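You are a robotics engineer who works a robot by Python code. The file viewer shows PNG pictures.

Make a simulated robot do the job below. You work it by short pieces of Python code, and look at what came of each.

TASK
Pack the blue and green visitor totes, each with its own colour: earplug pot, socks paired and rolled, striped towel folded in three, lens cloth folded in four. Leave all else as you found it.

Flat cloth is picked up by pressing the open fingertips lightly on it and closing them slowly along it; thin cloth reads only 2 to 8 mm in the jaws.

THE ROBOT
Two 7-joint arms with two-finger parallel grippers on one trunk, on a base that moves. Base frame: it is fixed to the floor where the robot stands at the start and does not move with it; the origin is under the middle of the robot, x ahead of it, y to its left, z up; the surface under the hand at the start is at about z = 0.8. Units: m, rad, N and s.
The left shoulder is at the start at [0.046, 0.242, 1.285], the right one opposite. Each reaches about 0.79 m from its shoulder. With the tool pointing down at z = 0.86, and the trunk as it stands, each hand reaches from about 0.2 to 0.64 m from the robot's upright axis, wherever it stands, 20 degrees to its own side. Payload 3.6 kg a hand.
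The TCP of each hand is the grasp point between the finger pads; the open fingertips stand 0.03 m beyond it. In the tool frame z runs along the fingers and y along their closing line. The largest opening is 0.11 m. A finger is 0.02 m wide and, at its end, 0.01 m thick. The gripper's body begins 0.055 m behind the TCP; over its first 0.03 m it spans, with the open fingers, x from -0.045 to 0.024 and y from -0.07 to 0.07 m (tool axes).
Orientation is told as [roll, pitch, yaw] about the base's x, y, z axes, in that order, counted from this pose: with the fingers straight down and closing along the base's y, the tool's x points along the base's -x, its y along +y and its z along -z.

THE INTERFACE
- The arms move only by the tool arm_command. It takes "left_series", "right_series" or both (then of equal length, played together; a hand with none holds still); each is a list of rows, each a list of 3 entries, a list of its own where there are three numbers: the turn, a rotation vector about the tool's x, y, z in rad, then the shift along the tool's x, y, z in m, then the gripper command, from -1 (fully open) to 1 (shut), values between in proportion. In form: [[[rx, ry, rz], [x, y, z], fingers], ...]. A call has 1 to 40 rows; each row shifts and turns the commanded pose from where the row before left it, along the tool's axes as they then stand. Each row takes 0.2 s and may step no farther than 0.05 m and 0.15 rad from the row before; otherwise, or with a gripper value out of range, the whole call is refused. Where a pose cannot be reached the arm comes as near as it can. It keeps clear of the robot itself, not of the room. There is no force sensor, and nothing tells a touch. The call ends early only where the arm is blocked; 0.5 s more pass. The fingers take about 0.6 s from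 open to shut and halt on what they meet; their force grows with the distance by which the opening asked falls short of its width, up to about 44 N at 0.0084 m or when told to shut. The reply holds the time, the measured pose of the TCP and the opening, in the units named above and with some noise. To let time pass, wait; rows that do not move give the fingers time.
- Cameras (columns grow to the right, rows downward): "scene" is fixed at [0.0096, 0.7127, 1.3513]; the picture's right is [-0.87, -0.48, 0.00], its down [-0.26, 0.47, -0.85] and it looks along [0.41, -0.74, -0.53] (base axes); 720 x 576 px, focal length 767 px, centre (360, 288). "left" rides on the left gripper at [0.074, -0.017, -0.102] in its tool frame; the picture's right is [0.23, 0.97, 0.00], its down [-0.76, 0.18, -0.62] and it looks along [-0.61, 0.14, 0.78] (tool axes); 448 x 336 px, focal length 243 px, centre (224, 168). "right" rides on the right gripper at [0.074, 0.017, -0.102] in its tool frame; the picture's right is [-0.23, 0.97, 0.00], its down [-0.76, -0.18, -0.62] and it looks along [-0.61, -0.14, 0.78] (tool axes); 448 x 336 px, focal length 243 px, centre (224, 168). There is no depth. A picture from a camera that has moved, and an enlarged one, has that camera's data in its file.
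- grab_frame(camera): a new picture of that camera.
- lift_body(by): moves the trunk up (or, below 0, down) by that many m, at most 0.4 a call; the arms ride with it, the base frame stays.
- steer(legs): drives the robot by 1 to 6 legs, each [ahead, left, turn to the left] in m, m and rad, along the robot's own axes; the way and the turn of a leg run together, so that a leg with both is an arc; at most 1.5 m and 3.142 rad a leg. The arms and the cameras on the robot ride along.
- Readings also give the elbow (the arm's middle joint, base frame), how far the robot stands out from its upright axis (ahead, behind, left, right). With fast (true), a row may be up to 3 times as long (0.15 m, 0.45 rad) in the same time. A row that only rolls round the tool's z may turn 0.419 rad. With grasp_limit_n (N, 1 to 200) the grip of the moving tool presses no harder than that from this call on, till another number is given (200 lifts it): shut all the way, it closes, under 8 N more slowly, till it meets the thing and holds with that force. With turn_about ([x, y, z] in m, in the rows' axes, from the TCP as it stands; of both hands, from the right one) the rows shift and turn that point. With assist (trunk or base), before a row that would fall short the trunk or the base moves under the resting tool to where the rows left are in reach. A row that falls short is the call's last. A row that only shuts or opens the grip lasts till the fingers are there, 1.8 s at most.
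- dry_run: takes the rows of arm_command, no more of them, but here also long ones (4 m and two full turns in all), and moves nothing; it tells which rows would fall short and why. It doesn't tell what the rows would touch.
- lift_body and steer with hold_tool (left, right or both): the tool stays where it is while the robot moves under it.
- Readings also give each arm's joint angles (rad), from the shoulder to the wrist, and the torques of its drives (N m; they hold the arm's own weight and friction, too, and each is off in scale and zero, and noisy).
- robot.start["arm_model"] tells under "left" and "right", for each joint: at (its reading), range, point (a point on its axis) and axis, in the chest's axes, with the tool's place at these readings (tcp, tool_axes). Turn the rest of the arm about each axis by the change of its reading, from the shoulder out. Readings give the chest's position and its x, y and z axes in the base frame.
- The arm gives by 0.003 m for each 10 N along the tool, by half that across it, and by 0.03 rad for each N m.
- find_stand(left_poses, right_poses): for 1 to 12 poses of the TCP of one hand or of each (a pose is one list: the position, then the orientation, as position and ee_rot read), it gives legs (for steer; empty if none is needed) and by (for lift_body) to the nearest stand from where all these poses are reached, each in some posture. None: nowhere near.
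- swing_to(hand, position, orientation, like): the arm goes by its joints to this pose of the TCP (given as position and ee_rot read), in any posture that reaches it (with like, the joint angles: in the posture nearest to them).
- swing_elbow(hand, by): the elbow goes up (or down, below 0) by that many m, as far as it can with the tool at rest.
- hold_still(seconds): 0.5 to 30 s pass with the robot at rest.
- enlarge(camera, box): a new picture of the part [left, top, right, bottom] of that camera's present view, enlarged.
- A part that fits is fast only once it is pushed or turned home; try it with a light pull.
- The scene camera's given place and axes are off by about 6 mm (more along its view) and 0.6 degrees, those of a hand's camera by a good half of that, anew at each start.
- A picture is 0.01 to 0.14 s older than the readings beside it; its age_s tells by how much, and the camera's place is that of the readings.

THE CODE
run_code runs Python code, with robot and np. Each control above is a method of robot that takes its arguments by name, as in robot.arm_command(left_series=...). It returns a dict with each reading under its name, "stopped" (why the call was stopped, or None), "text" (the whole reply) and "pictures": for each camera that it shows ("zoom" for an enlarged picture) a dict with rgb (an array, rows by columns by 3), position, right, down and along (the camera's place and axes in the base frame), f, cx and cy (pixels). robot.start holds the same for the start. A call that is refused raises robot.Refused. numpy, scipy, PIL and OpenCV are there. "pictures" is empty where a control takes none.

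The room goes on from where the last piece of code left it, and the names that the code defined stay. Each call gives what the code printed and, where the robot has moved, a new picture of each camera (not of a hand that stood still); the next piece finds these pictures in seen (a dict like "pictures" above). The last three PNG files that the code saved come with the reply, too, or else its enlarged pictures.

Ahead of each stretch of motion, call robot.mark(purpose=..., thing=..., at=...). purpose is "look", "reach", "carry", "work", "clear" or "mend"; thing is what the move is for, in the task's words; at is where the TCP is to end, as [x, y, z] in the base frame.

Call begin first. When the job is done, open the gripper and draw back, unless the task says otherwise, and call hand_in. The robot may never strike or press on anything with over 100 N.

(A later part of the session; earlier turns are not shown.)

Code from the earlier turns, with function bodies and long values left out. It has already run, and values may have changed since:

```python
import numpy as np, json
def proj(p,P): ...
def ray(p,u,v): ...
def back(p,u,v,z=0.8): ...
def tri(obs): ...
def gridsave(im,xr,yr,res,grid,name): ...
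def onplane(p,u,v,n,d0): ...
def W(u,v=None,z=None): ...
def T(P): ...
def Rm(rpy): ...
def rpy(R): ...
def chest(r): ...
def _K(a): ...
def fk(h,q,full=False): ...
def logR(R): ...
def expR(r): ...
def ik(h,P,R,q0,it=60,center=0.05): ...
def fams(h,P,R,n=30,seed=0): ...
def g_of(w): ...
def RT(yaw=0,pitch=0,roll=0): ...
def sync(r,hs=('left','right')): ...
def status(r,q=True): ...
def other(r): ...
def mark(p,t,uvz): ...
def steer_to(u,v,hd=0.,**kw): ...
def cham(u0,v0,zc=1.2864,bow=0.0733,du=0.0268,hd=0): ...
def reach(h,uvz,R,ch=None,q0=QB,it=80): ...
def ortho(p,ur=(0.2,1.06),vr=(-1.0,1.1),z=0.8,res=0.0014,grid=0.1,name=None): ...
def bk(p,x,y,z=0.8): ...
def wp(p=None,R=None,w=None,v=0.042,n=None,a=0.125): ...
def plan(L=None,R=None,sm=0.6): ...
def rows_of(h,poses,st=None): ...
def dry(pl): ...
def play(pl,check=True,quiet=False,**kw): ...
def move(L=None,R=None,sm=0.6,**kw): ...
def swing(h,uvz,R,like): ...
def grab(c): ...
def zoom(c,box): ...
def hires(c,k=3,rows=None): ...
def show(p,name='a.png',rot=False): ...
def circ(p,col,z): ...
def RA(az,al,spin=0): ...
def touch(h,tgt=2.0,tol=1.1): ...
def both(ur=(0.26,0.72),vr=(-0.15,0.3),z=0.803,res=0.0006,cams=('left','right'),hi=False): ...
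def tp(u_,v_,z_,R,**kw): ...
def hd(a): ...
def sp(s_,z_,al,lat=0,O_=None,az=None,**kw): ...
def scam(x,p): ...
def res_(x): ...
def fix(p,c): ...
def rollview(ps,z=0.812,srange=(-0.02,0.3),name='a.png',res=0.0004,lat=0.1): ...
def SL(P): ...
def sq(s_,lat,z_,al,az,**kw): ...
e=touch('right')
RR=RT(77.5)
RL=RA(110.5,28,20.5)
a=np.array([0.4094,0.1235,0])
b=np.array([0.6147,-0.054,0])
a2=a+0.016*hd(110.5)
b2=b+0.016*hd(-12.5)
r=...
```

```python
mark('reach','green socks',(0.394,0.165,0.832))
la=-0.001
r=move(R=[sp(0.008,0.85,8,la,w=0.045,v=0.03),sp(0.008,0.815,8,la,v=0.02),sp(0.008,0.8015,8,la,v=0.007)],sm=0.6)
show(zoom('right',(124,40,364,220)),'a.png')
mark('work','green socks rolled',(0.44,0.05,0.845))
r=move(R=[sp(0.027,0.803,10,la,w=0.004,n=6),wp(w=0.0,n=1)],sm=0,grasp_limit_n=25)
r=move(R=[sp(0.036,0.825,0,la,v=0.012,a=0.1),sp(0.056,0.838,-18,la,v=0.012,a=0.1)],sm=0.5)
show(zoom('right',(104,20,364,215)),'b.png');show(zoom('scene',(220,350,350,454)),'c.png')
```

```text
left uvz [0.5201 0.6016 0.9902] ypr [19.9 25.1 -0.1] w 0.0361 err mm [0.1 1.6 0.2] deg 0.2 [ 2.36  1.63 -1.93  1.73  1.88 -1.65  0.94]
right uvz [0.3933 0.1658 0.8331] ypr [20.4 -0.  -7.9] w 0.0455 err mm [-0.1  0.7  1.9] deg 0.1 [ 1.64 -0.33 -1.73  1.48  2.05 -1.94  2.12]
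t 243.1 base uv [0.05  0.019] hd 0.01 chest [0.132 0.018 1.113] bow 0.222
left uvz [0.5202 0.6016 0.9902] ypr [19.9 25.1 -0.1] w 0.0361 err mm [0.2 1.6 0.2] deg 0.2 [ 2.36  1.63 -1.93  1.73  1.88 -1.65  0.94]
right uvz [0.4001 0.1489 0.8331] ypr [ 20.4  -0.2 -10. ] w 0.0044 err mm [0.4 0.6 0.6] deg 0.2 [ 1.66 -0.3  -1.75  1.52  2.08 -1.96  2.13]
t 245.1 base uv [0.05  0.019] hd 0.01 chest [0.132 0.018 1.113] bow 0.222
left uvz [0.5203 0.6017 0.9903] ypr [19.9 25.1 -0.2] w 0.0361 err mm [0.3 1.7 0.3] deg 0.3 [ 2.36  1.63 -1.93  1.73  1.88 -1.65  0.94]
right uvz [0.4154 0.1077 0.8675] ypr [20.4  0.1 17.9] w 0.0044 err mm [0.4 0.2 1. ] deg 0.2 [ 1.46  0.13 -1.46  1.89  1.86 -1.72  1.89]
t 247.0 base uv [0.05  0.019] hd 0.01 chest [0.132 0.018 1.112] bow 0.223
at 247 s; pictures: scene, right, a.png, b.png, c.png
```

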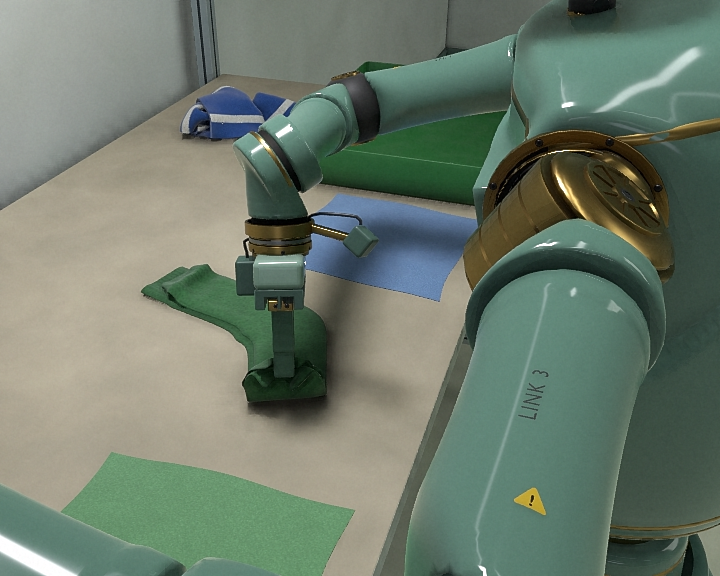

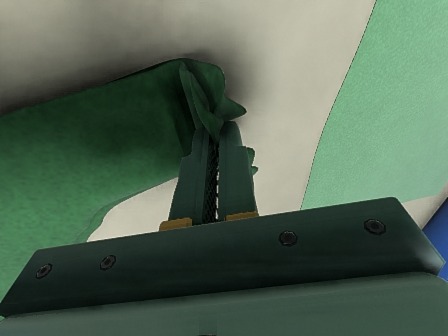

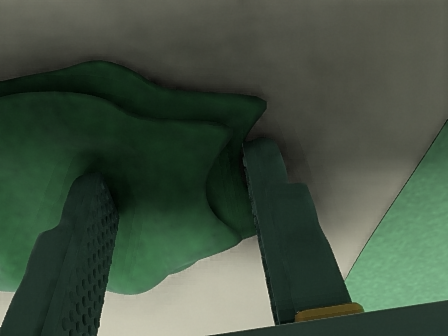

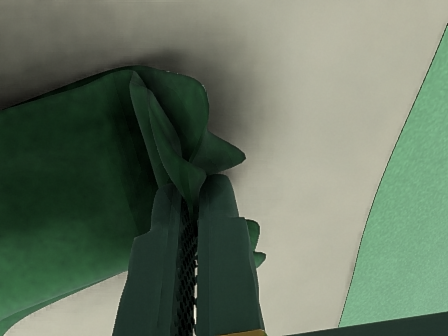

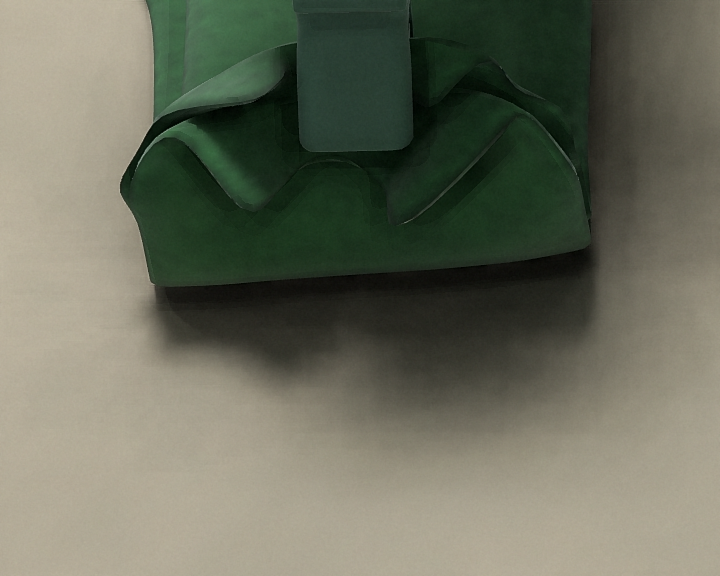

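```python
r=move(R=[sp(0.084,0.835,-35,la,v=0.015,a=0.11),sp(0.108,0.819,-45,la,v=0.012,a=0.11),wp(w=0.016,n=2),wp(n=1),sp(0.131,0.833,-45,la,v=0.012),sp(0.11,0.868,-12,la,v=0.025,w=0.038)],sm=0.4,grasp_limit_n=200)
rollview([hires('right',2,2),zoom('scene',(180,270,400,446))],z=0.812,srange=(0.0,0.32),lat=0.08)
show(zoom('scene',(220,330,350,434)),'b.png')
```

```text
left uvz [0.5204 0.6017 0.9901] ypr [19.9 25.1 -0.1] w 0.0361 err mm [0.4 1.7 0.1] deg 0.2 [ 2.36  1.63 -1.93  1.73  1.88 -1.65  0.94]
right uvz [0.4323 0.0606 0.8979] ypr [20.6 -0.1 12.1] w 0.0382 err mm [-0.5  0.8  0.6] deg 0.2 [ 1.61  0.23 -1.47  1.96  2.03 -1.79  1.92]
t 251.0 base uv [0.05  0.019] hd 0.01 chest [0.132 0.018 1.112] bow 0.223
at 251 s; pictures: scene, right, a.png, b.png
```

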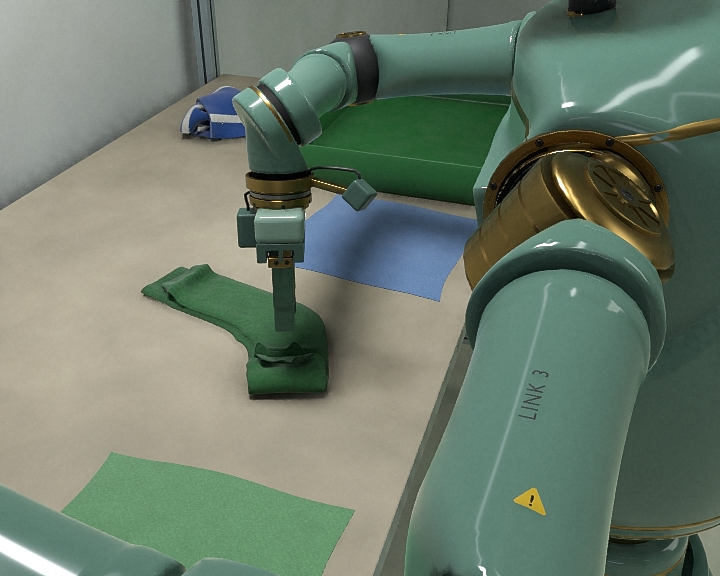

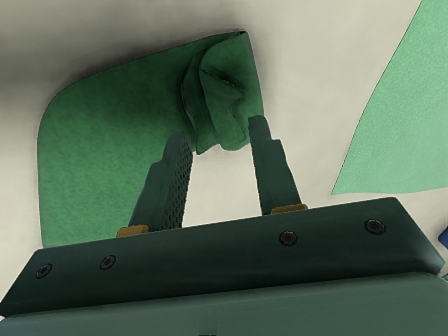

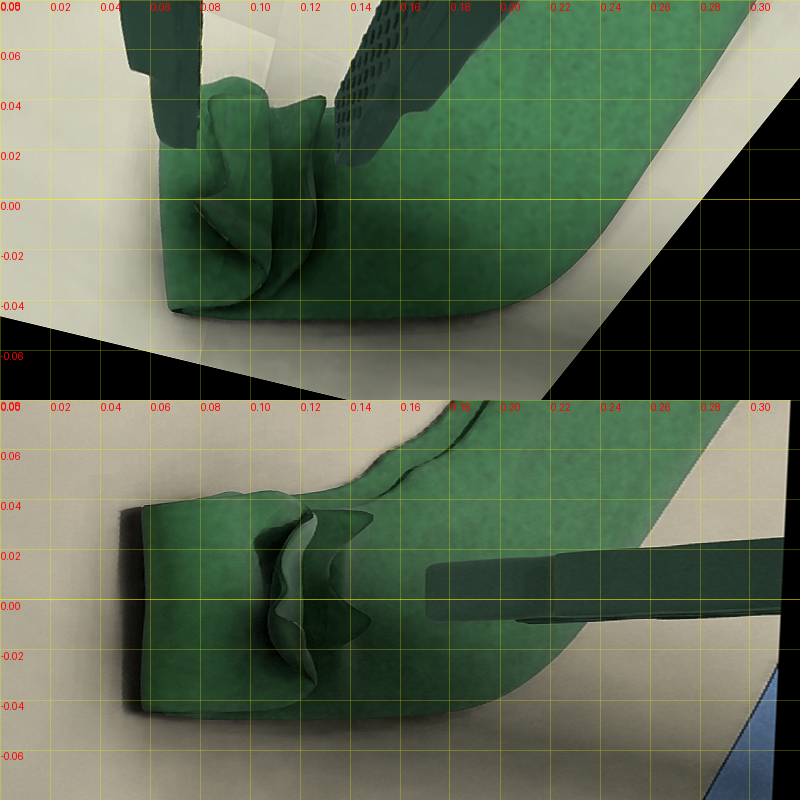

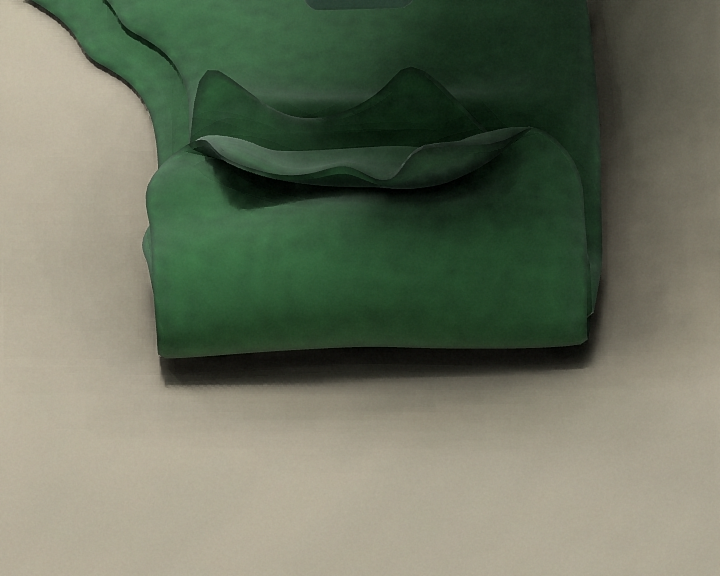

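```python
la=-0.003
r=move(R=[sp(0.055,0.858,12,la,w=0.038,v=0.025),sp(0.05,0.84,18,la,v=0.02),sp(0.055,0.817,20,la,v=0.015),sp(0.076,0.8125,20,la,v=0.01),sp(0.076,0.8075,20,la,v=0.007)],sm=0.4)
show(zoom('right',(104,20,364,215)),'a.png')
r=move(R=[sp(0.079,0.8075,18,la,w=0.006,n=5),wp(w=0.0,n=1)],sm=0,grasp_limit_n=25)
show(zoom('right',(104,20,364,215)),'b.png');show(zoom('scene',(220,330,350,434)),'c.png')
```

```text
left uvz [0.5196 0.6016 0.9905] ypr [19.9 25.1 -0.2] w 0.0361 err mm [-0.4  1.6  0.5] deg 0.3 [ 2.35  1.63 -1.93  1.73  1.88 -1.64  0.94]
right uvz [0.4128 0.107  0.8371] ypr [ 20.3   0.1 -19.8] w 0.038 err mm [-0.4  0.7  1.4] deg 0.3 [ 1.77 -0.29 -1.85  1.56  2.2  -2.02  2.18]
t 253.4 base uv [0.05  0.019] hd 0.01 chest [0.131 0.018 1.114] bow 0.221
left uvz [0.5202 0.6016 0.9902] ypr [19.9 25.1 -0.1] w 0.0361 err mm [0.2 1.6 0.2] deg 0.2 [ 2.35  1.63 -1.93  1.73  1.88 -1.65  0.94]
right uvz [0.4144 0.1039 0.8367] ypr [ 20.4  -0.1 -18. ] w 0.006 err mm [-0.2  1.2  0.7] deg 0.2 [ 1.76 -0.25 -1.83  1.6   2.17 -2.    2.17]
t 255.7 base uv [0.05  0.019] hd 0.01 chest [0.132 0.018 1.114] bow 0.222
at 256 s; pictures: scene, right, a.png, b.png, c.png
```

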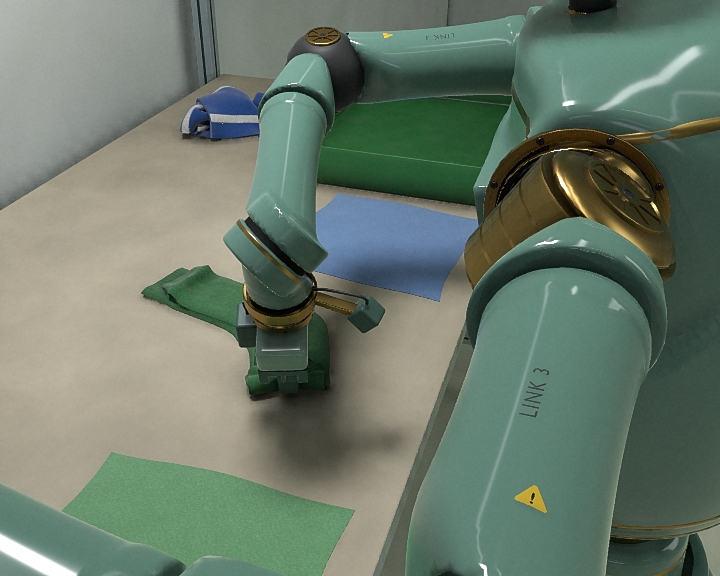

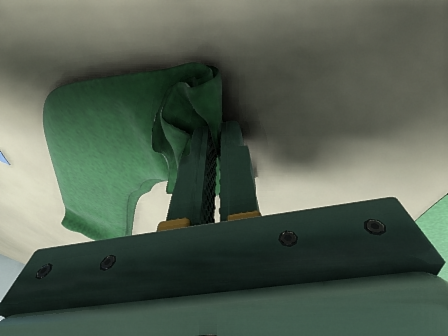

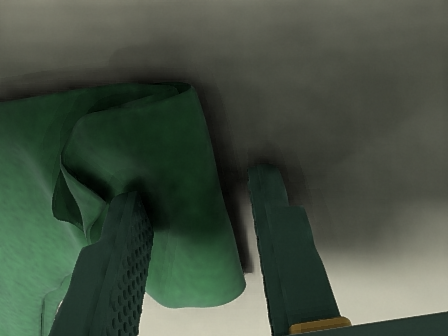

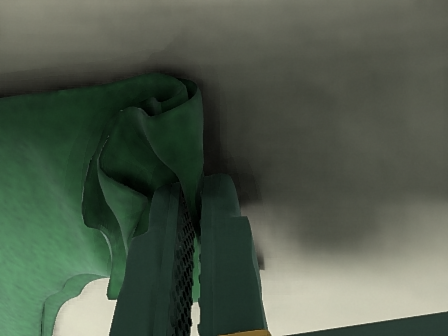

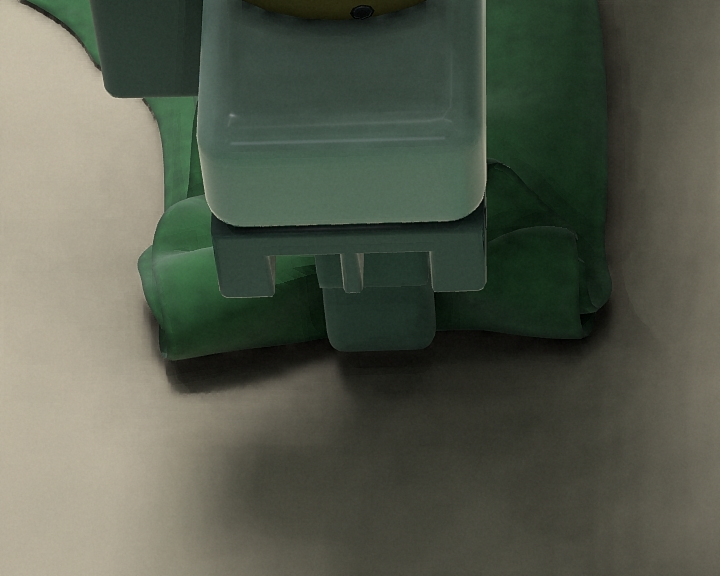

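```python
mark('work','green socks rolled',(0.46,-0.01,0.85))
r=move(R=[sp(0.085,0.826,5,la,v=0.014,a=0.12),sp(0.103,0.846,-15,la,v=0.014,a=0.12),sp(0.133,0.85,-33,la,v=0.014,a=0.12),sp(0.158,0.833,-45,la,v=0.012,a=0.12),sp(0.166,0.821,-45,la,v=0.01)],sm=0.6)
show(zoom('right',(104,20,364,215)),'c.png')
r=move(R=[wp(w=0.018,n=2),wp(n=1),sp(0.188,0.836,-45,la,v=0.012),sp(0.16,0.875,-10,la,v=0.025,w=0.04)],sm=0.4,grasp_limit_n=200)
rollview([hires('right',2,2),zoom('scene',(160,250,380,426))],z=0.815,srange=(0.05,0.37),lat=0.1)
show(zoom('scene',(215,290,345,394)),'b.png')
```

```text
left uvz [0.5203 0.6014 0.9904] ypr [19.9 25.1 -0.1] w 0.0361 err mm [0.3 1.4 0.4] deg 0.2 [ 2.36  1.63 -1.93  1.73  1.88 -1.65  0.94]
right uvz [ 0.4547 -0.0072  0.8423] ypr [20.3  0.2 44.9] w 0.0055 err mm [-1.   0.2  0.1] deg 0.3 [ 1.1   0.64 -1.16  1.96  1.99 -1.37  1.13]
t 259.0 base uv [0.05  0.019] hd 0.01 chest [0.132 0.018 1.112] bow 0.223
left uvz [0.5203 0.6015 0.9903] ypr [19.9 25.1 -0.1] w 0.0361 err mm [0.3 1.5 0.3] deg 0.2 [ 2.36  1.63 -1.93  1.73  1.88 -1.65  0.94]
right uvz [0.4477 0.0134 0.9037] ypr [20.3 -0.  10. ] w 0.0398 err mm [-0.4  0.2 -0.8] deg 0.2 [ 1.65  0.36 -1.48  2.02  2.08 -1.8   1.86]
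t 262.7 base uv [0.05  0.019] hd 0.01 chest [0.132 0.018 1.112] bow 0.223
at 263 s; pictures: scene, right, c.png, a.png, b.png
```

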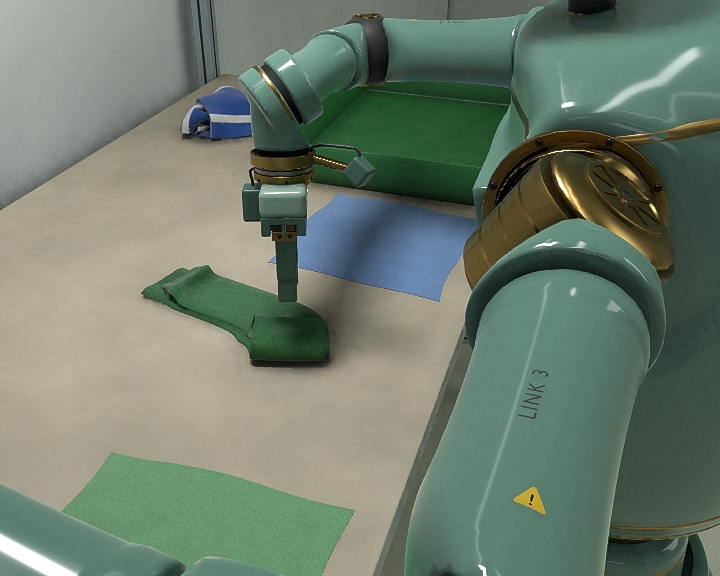

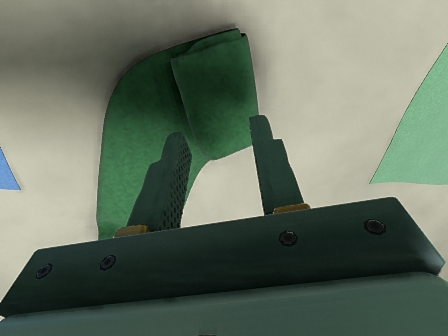

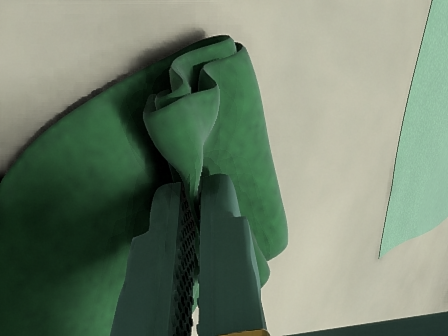

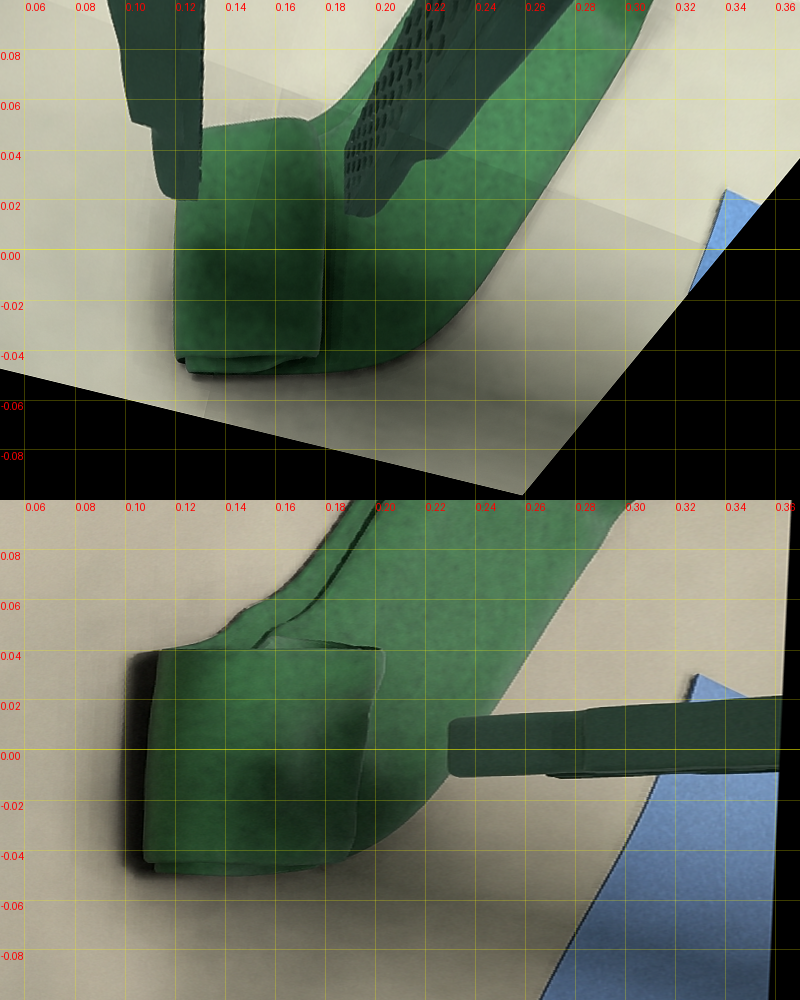

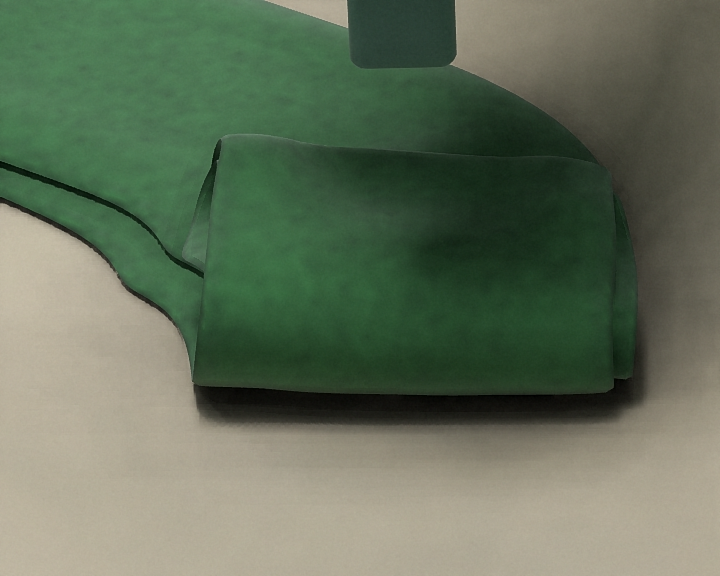

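```python
la=-0.003
r=move(R=[sp(0.122,0.85,18,la,w=0.04,v=0.025),sp(0.128,0.822,24,la,v=0.015),sp(0.131,0.810,24,la,v=0.007)],sm=0.5)
r=move(R=[sp(0.135,0.8095,20,la,w=0.008,n=5),wp(w=0.0,n=1)],sm=0,grasp_limit_n=25)
show(zoom('right',(104,20,364,215)),'a.png')
assert r['right_grip_width']>0.005
mark('work','green socks rolled',(0.55,-0.035,0.85))
r=move(R=[sq(0.141,-0.001,0.83,8,-65,v=0.014),sq(0.162,0.007,0.853,-8,-54,v=0.014),sq(0.197,0.025,0.858,-22,-34,v=0.014),sq(0.227,0.043,0.838,-36,-15,v=0.012),sq(0.238,0.060,0.827,-35,-12.5,v=0.01)],sm=0.6)
show(zoom('right',(104,20,364,215)),'b.png');show(zoom('scene',(190,260,340,380)),'c.png')
```

```text
left uvz [0.5202 0.6014 0.9903] ypr [19.9 25.1 -0.1] w 0.0361 err mm [0.2 1.4 0.3] deg 0.2 [ 2.35  1.63 -1.93  1.73  1.88 -1.65  0.94]
right uvz [0.431  0.0577 0.8385] ypr [ 20.7  -0.2 -24. ] w 0.0395 err mm [-0.8  1.   1.1] deg 0.3 [ 1.81 -0.18 -1.89  1.68  2.21 -2.04  2.19]
t 264.6 base uv [0.05  0.019] hd 0.01 chest [0.132 0.018 1.113] bow 0.222
left uvz [0.5202 0.6016 0.9902] ypr [19.9 25.1 -0.1] w 0.0361 err mm [0.2 1.6 0.2] deg 0.2 [ 2.35  1.63 -1.93  1.73  1.88 -1.65  0.94]
right uvz [0.4328 0.0524 0.8383] ypr [ 20.8   0.1 -20.1] w 0.006 err mm [-1.   1.3  0.6] deg 0.3 [ 1.79 -0.11 -1.86  1.73  2.15 -2.    2.16]
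t 266.9 base uv [0.05  0.019] hd 0.01 chest [0.132 0.018 1.113] bow 0.222
left uvz [0.5203 0.6014 0.9903] ypr [19.9 25.1 -0.1] w 0.0361 err mm [0.3 1.4 0.3] deg 0.2 [ 2.35  1.63 -1.93  1.73  1.88 -1.65  0.94]
right uvz [ 0.5489 -0.0367  0.8513] ypr [77.6  0.2 35.1] w 0.0055 err mm [-0.4 -0.1 -0.3] deg 0.2 [ 1.48  0.23 -1.36  1.13  2.64 -2.31  0.44]
t 270.6 base uv [0.05  0.019] hd 0.01 chest [0.132 0.018 1.113] bow 0.222
at 271 s; pictures: scene, right, a.png, b.png, c.png
```

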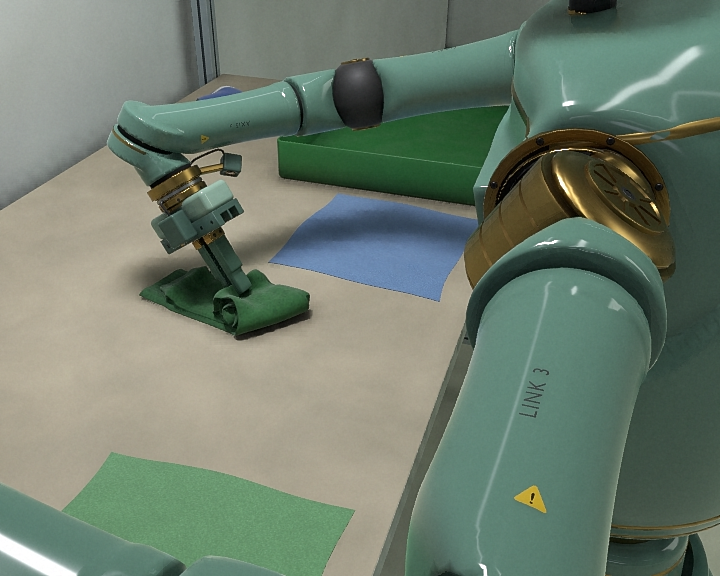

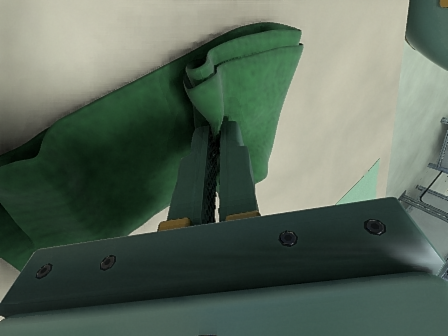

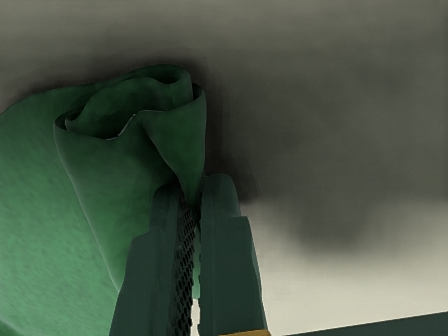

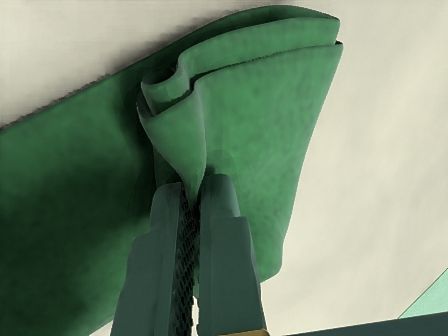

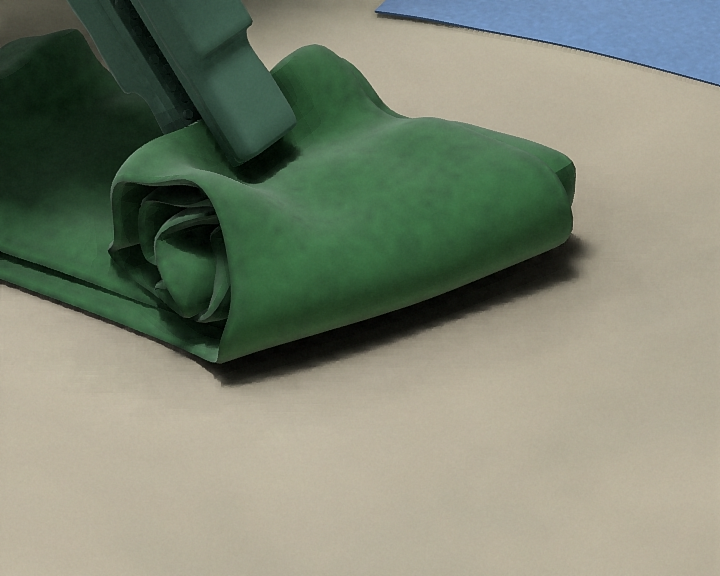

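```python
r=move(R=[wp(w=0.018,n=2),wp(n=1),sq(0.246,0.074,0.846,-31,-12.5,v=0.012),sq(0.222,0.03,0.885,-5,-15,v=0.025,w=0.044)],sm=0.4,grasp_limit_n=200)
O=np.array([0.46,-0.018,0]);AZ=-12.5
rollview([hires('right',2,2),zoom('scene',(130,240,350,416))],z=0.815,srange=(-0.08,0.24),lat=0.1)
show(zoom('scene',(190,260,340,380)),'b.png')
```

```text
left uvz [0.5203 0.6015 0.9903] ypr [19.9 25.1 -0.1] w 0.0361 err mm [0.3 1.5 0.3] deg 0.2 [ 2.36  1.63 -1.93  1.73  1.88 -1.65  0.94]
right uvz [ 0.5021 -0.0282  0.9147] ypr [75.1  0.1  5.2] w 0.0442 err mm [ 0.7  0.9 -0.2] deg 0.2 [ 1.62  0.38 -1.38  1.83  2.27 -2.13  0.87]
t 279.0 base uv [0.05  0.019] hd 0.01 chest [0.132 0.018 1.112] bow 0.223
at 279 s; pictures: scene, right, a.png, b.png
```

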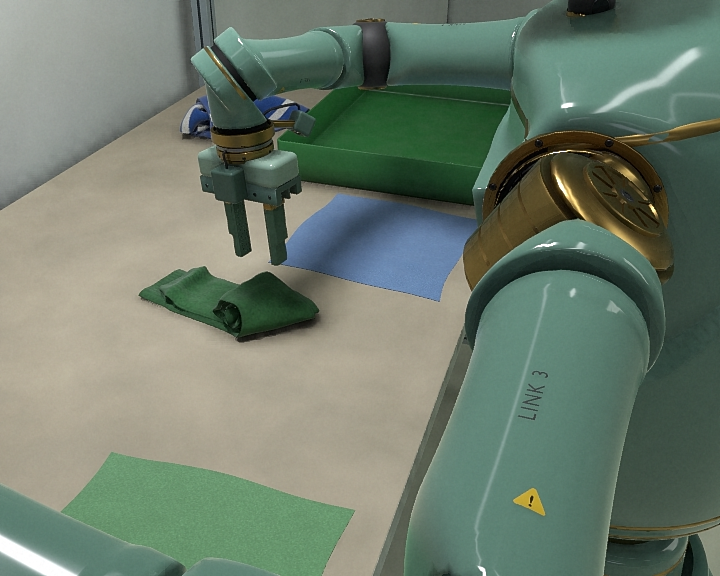

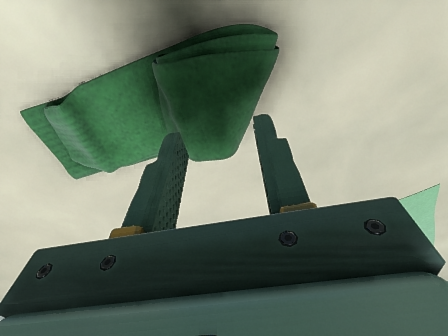

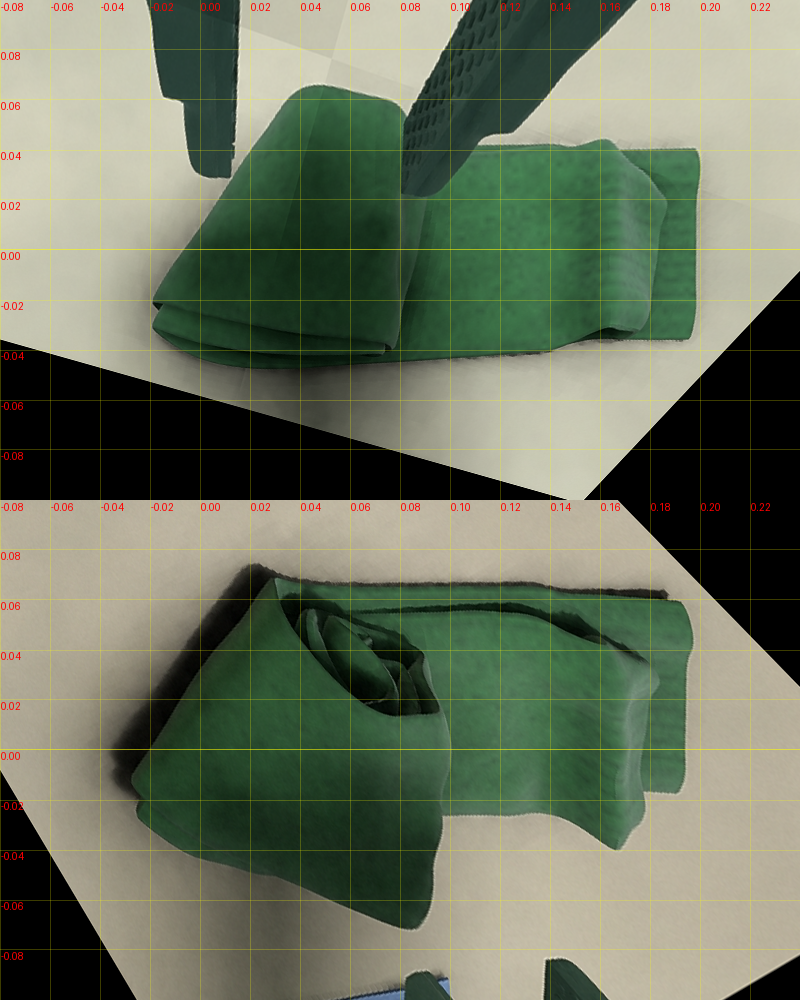

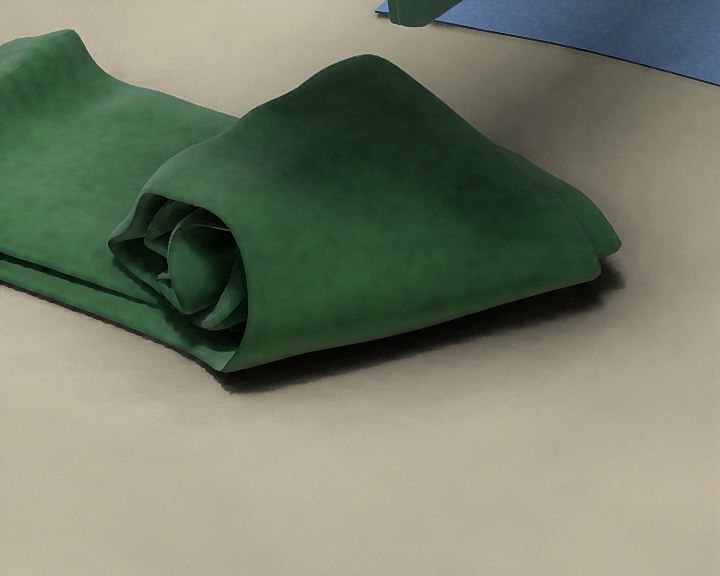

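```python
la=0.001
r=move(R=[sq(0.004,la,0.85,12,-22,w=0.046,v=0.025),sq(0.007,la,0.822,18,-22,v=0.015),sq(0.009,la,0.8085,18,-22,v=0.007)],sm=0.5)
show(zoom('right',(84,10,364,220)),'a.png')
r=move(R=[sq(0.017,la,0.807,16,-22,w=0.008,n=5),wp(w=0.0,n=1)],sm=0,grasp_limit_n=25)
assert r['right_grip_width']>0.005
mark('work','green socks rolled',(0.60,-0.05,0.86))
r=move(R=[sq(0.01,la,0.814,12,-20,v=0.012),sq(-0.012,la,0.822,8,-18,v=0.014),sq(0.0,la,0.84,2,-16,v=0.014),sq(0.025,la,0.860,-6,-14,v=0.014),sq(0.07,la,0.868,-20,-12.5,v=0.014),sq(0.11,la,0.852,-30,-12.5,v=0.012),sq(0.13,la,0.842,-28,-12.5,v=0.012)],sm=0.6)
show(zoom('right',(84,10,364,220)),'b.png');show(zoom('scene',(165,245,315,365)),'c.png')
```

```text
left uvz [0.5202 0.6015 0.9903] ypr [19.9 25.1 -0.1] w 0.0361 err mm [0.2 1.5 0.3] deg 0.2 [ 2.36  1.63 -1.93  1.73  1.88 -1.65  0.94]
right uvz [ 0.4605 -0.0144  0.8382] ypr [ 68.  -0. -18.] w 0.046 err mm [0.  1.1 1.2] deg 0.0 [ 1.57  0.27 -1.67  2.08  1.79 -2.14  1.37]
t 280.9 base uv [0.05  0.019] hd 0.01 chest [0.132 0.018 1.112] bow 0.223
left uvz [0.5201 0.6015 0.9904] ypr [19.9 25.1 -0.1] w 0.0361 err mm [0.1 1.5 0.4] deg 0.2 [ 2.36  1.63 -1.93  1.73  1.88 -1.65  0.94]
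right uvz [ 0.469  -0.0165  0.8375] ypr [ 67.9  -0.2 -16.1] w 0.0073 err mm [-0.1  1.1  1.7] deg 0.2 [ 1.55  0.29 -1.64  2.05  1.8  -2.12  1.31]
t 282.9 base uv [0.05  0.019] hd 0.01 chest [0.132 0.018 1.112] bow 0.223
left uvz [0.5204 0.6016 0.9902] ypr [19.9 25.1 -0.1] w 0.0361 err mm [0.4 1.6 0.2] deg 0.2 [ 2.36  1.63 -1.93  1.73  1.88 -1.65  0.94]
right uvz [ 0.601  -0.0466  0.8681] ypr [77.6  0.1 28.3] w 0.007 err mm [ 0.1  1.6 -0.4] deg 0.3 [ 1.57  0.16 -1.37  0.93  2.57 -2.33  0.31]
t 286.9 base uv [0.05  0.019] hd 0.01 chest [0.132 0.018 1.113] bow 0.222
at 287 s; pictures: scene, right, a.png, b.png, c.png
```

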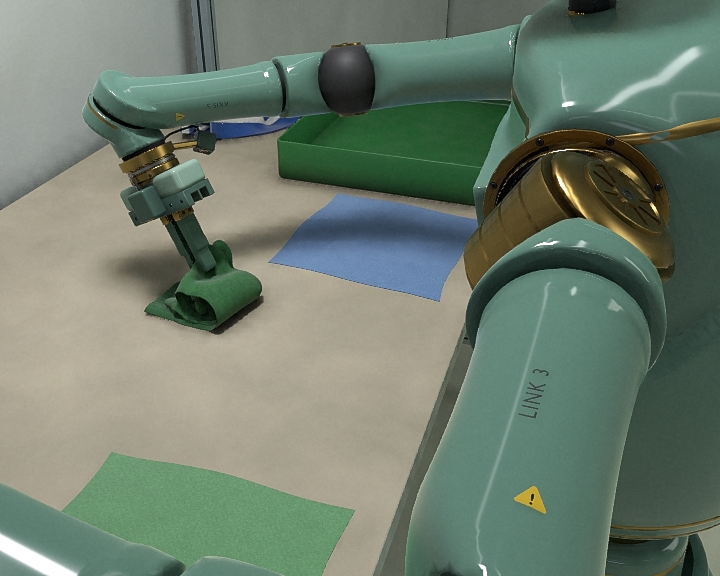

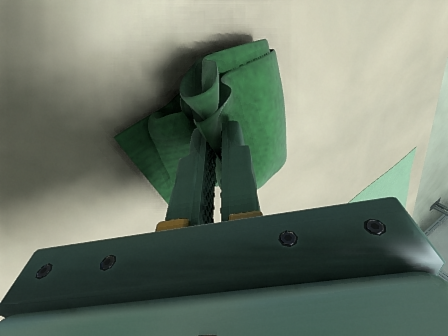

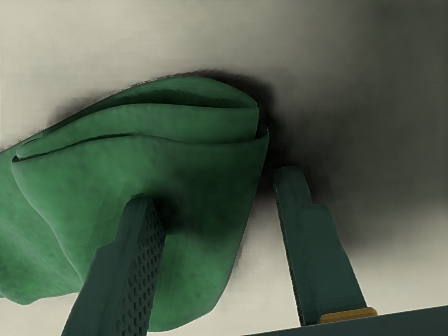

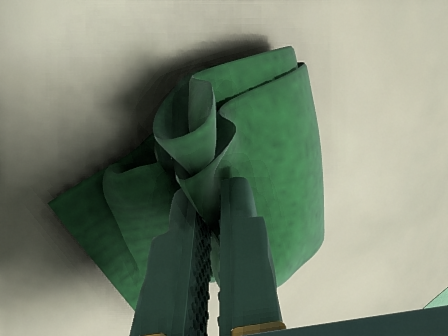

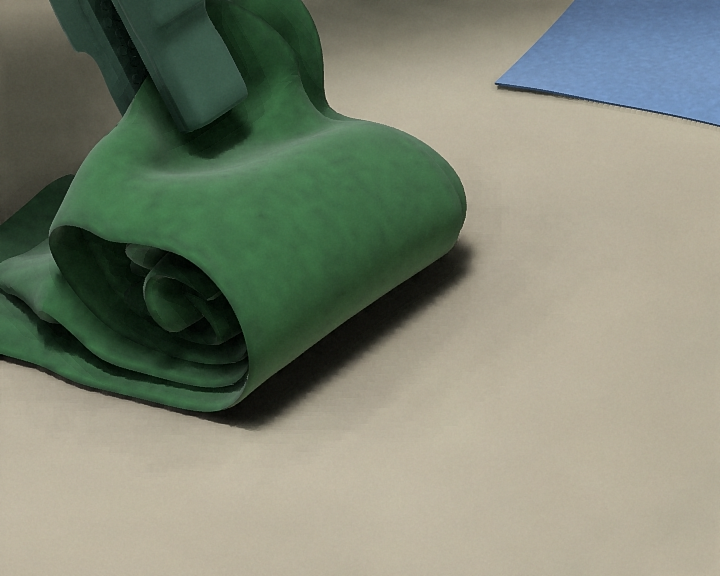

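```python
r=move(R=[sq(0.146,0.008,0.826,-26,-8,v=0.01),wp(w=0.018,n=2),wp(n=1),sq(0.162,0.01,0.85,-16,-8,v=0.012),sq(0.135,0.005,0.895,0,-6,v=0.025,w=0.052)],sm=0.4,grasp_limit_n=200)
O=np.array([0.46,-0.035,0]);AZ=0
rollview([hires('right',2,2),zoom('scene',(110,230,330,406))],z=0.82,srange=(-0.04,0.28),lat=0.1)
show(zoom('scene',(130,235,280,355)),'b.png')
```

```text
left uvz [0.5203 0.6015 0.9902] ypr [19.9 25.1 -0.1] w 0.0361 err mm [0.3 1.5 0.2] deg 0.2 [ 2.36  1.63 -1.93  1.73  1.88 -1.65  0.94]
right uvz [ 0.5929 -0.0408  0.9249] ypr [84.2  0.1 -0.1] w 0.052 err mm [-0.   1.6 -0.1] deg 0.2 [ 1.64  0.32 -1.32  1.52  2.17 -2.18  0.47]
t 289.7 base uv [0.05  0.019] hd 0.01 chest [0.133 0.018 1.112] bow 0.223
at 290 s; pictures: scene, right, a.png, b.png
```

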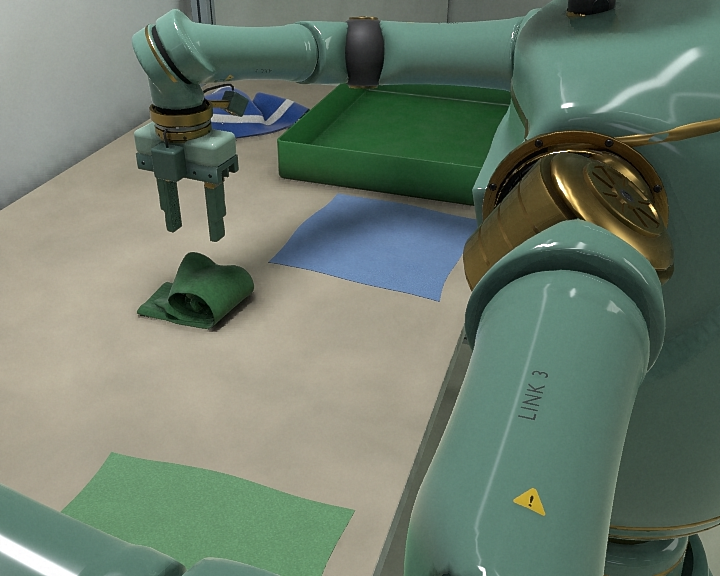

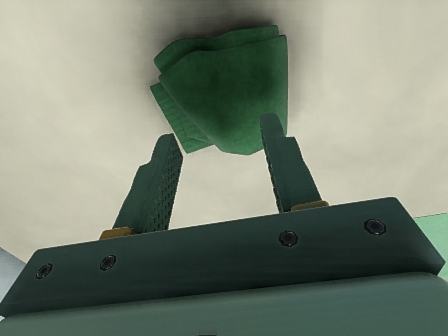

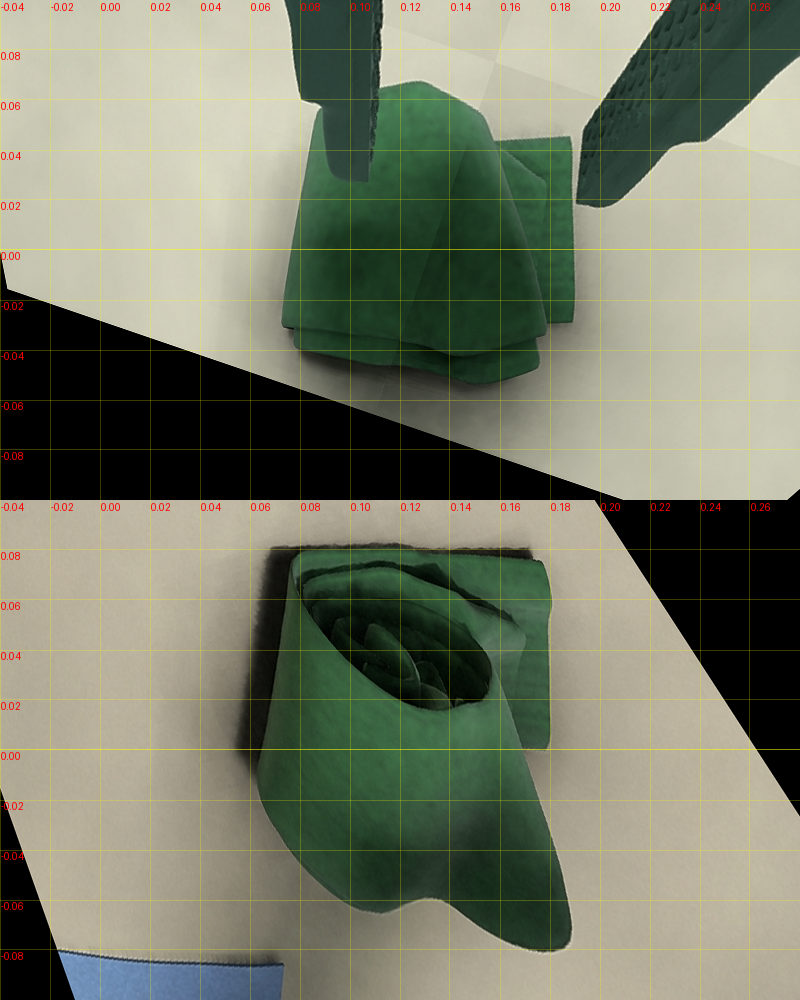

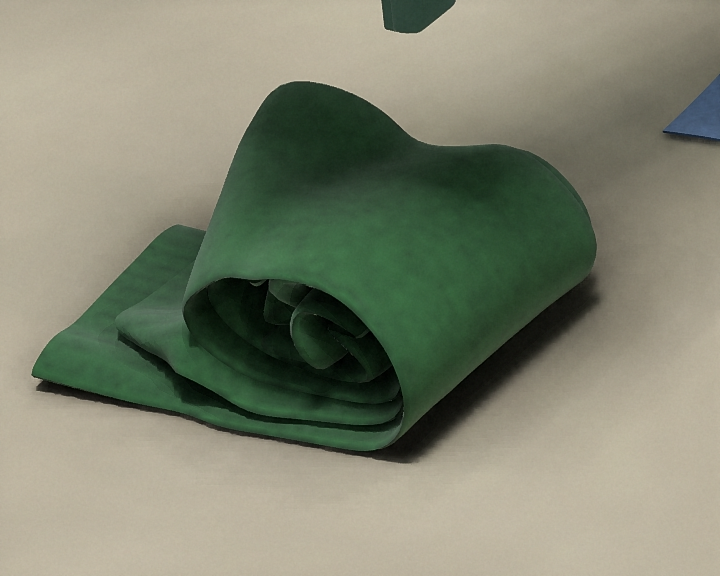

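```python
la=0.002
r=move(R=[sq(0.088,la,0.86,15,-3,w=0.05,v=0.028),sq(0.092,la,0.828,22,-3,v=0.015),sq(0.094,la,0.8115,22,-3,v=0.007)],sm=0.5)
r=move(R=[sq(0.101,la,0.811,18,-3,w=0.01,n=6),wp(w=0.0,n=1)],sm=0,grasp_limit_n=25)
show(zoom('scene',(130,235,280,355)),'a.png')
assert r['right_grip_width']>0.005
mark('work','green socks rolled',(0.62,-0.035,0.87))
r=move(R=[sq(0.095,la,0.817,14,-3,v=0.012),sq(0.072,la,0.826,8,-3,v=0.014),sq(0.078,la,0.853,0,-3,v=0.014),sq(0.105,la,0.868,-12,-2,v=0.014),sq(0.135,la,0.864,-22,0,v=0.014),sq(0.148,la,0.853,-24,0,v=0.012)],sm=0.6)
show(zoom('right',(84,10,364,220)),'b.png');show(zoom('scene',(130,235,280,355)),'c.png')
```

```text
left uvz [0.52   0.6015 0.9904] ypr [19.9 25.1 -0.1] w 0.0361 err mm [0.  1.5 0.4] deg 0.2 [ 2.35  1.63 -1.93  1.73  1.88 -1.65  0.94]
right uvz [ 0.5419 -0.0306  0.8405] ypr [ 87.   -0.  -22.3] w 0.0499 err mm [-0.9  1.8  1.2] deg 0.3 [ 1.4   0.39 -1.45  1.95  1.52 -2.06  0.66]
t 291.6 base uv [0.05  0.019] hd 0.01 chest [0.131 0.018 1.114] bow 0.221
left uvz [0.5197 0.6016 0.9905] ypr [19.9 25.1 -0.2] w 0.0361 err mm [-0.3  1.6  0.5] deg 0.3 [ 2.35  1.63 -1.93  1.73  1.88 -1.65  0.94]
right uvz [ 0.5513 -0.0304  0.8431] ypr [ 87.2  -0.1 -18.5] w 0.0109 err mm [-0.5  2.2  3.6] deg 0.6 [ 1.41  0.38 -1.42  1.88  1.59 -2.04  0.59]
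t 294.0 base uv [0.05  0.019] hd 0.01 chest [0.131 0.018 1.114] bow 0.221
left uvz [0.5203 0.6015 0.9903] ypr [19.9 25.1 -0.1] w 0.0361 err mm [0.3 1.5 0.3] deg 0.2 [ 2.35  1.63 -1.93  1.73  1.88 -1.65  0.94]
right uvz [ 0.62   -0.0311  0.8801] ypr [90.2 -0.  23.9] w 0.0099 err mm [-0.2  1.9 -0.3] deg 0.2 [ 1.63  0.02 -1.39  0.75  2.52 -2.4   0.1 ]
t 297.3 base uv [0.05  0.019] hd 0.01 chest [0.132 0.018 1.114] bow 0.222
at 297 s; pictures: scene, right, a.png, b.png, c.png
```

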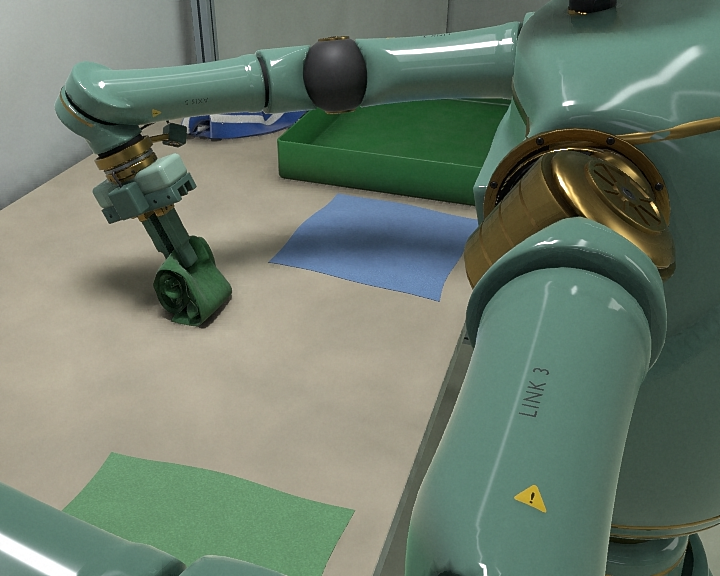

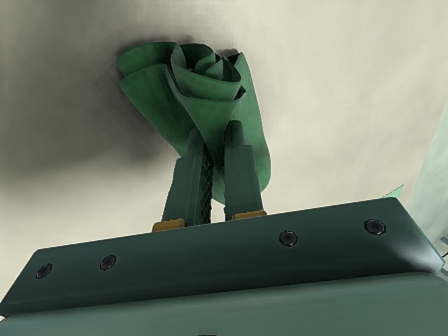

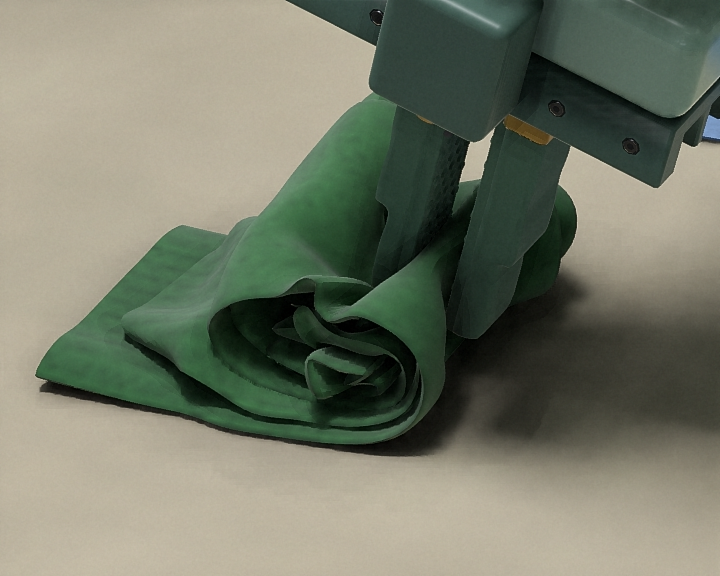

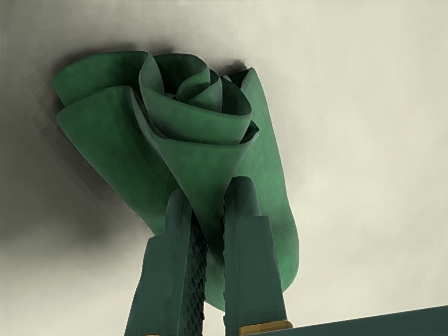

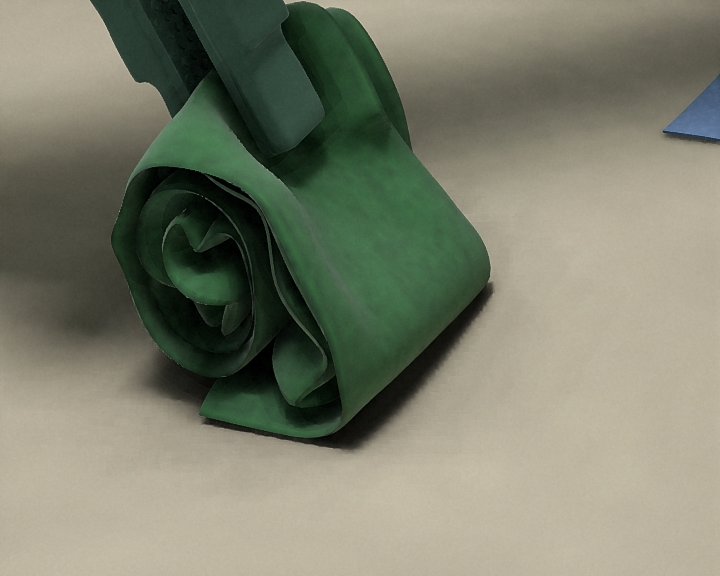

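```python
r=move(R=[sq(0.155,la,0.838,-22,0,v=0.008),wp(w=0.024,n=2),wp(n=1),sq(0.163,la,0.866,-14,0,v=0.012),sq(0.14,la,0.893,0,0,v=0.02,w=0.105)],sm=0.4,grasp_limit_n=200)
rollview([hires('right',2,2),zoom('scene',(110,230,330,406))],z=0.822,srange=(-0.04,0.28),lat=0.1)
show(zoom('scene',(120,235,270,355)),'b.png')
```

```text
left uvz [0.5201 0.6014 0.9907] ypr [19.9 25.1 -0.2] w 0.0361 err mm [0.1 1.4 0.7] deg 0.3 [ 2.36  1.63 -1.93  1.73  1.88 -1.65  0.94]
right uvz [ 0.5998 -0.0315  0.9233] ypr [90.2 -0.1 -0.1] w 0.1056 err mm [-0.2  1.5  0.3] deg 0.2 [ 1.65  0.28 -1.35  1.46  2.16 -2.16  0.34]
t 305.0 base uv [0.05  0.019] hd 0.01 chest [0.132 0.018 1.112] bow 0.223
at 305 s; pictures: scene, right, a.png, b.png
```

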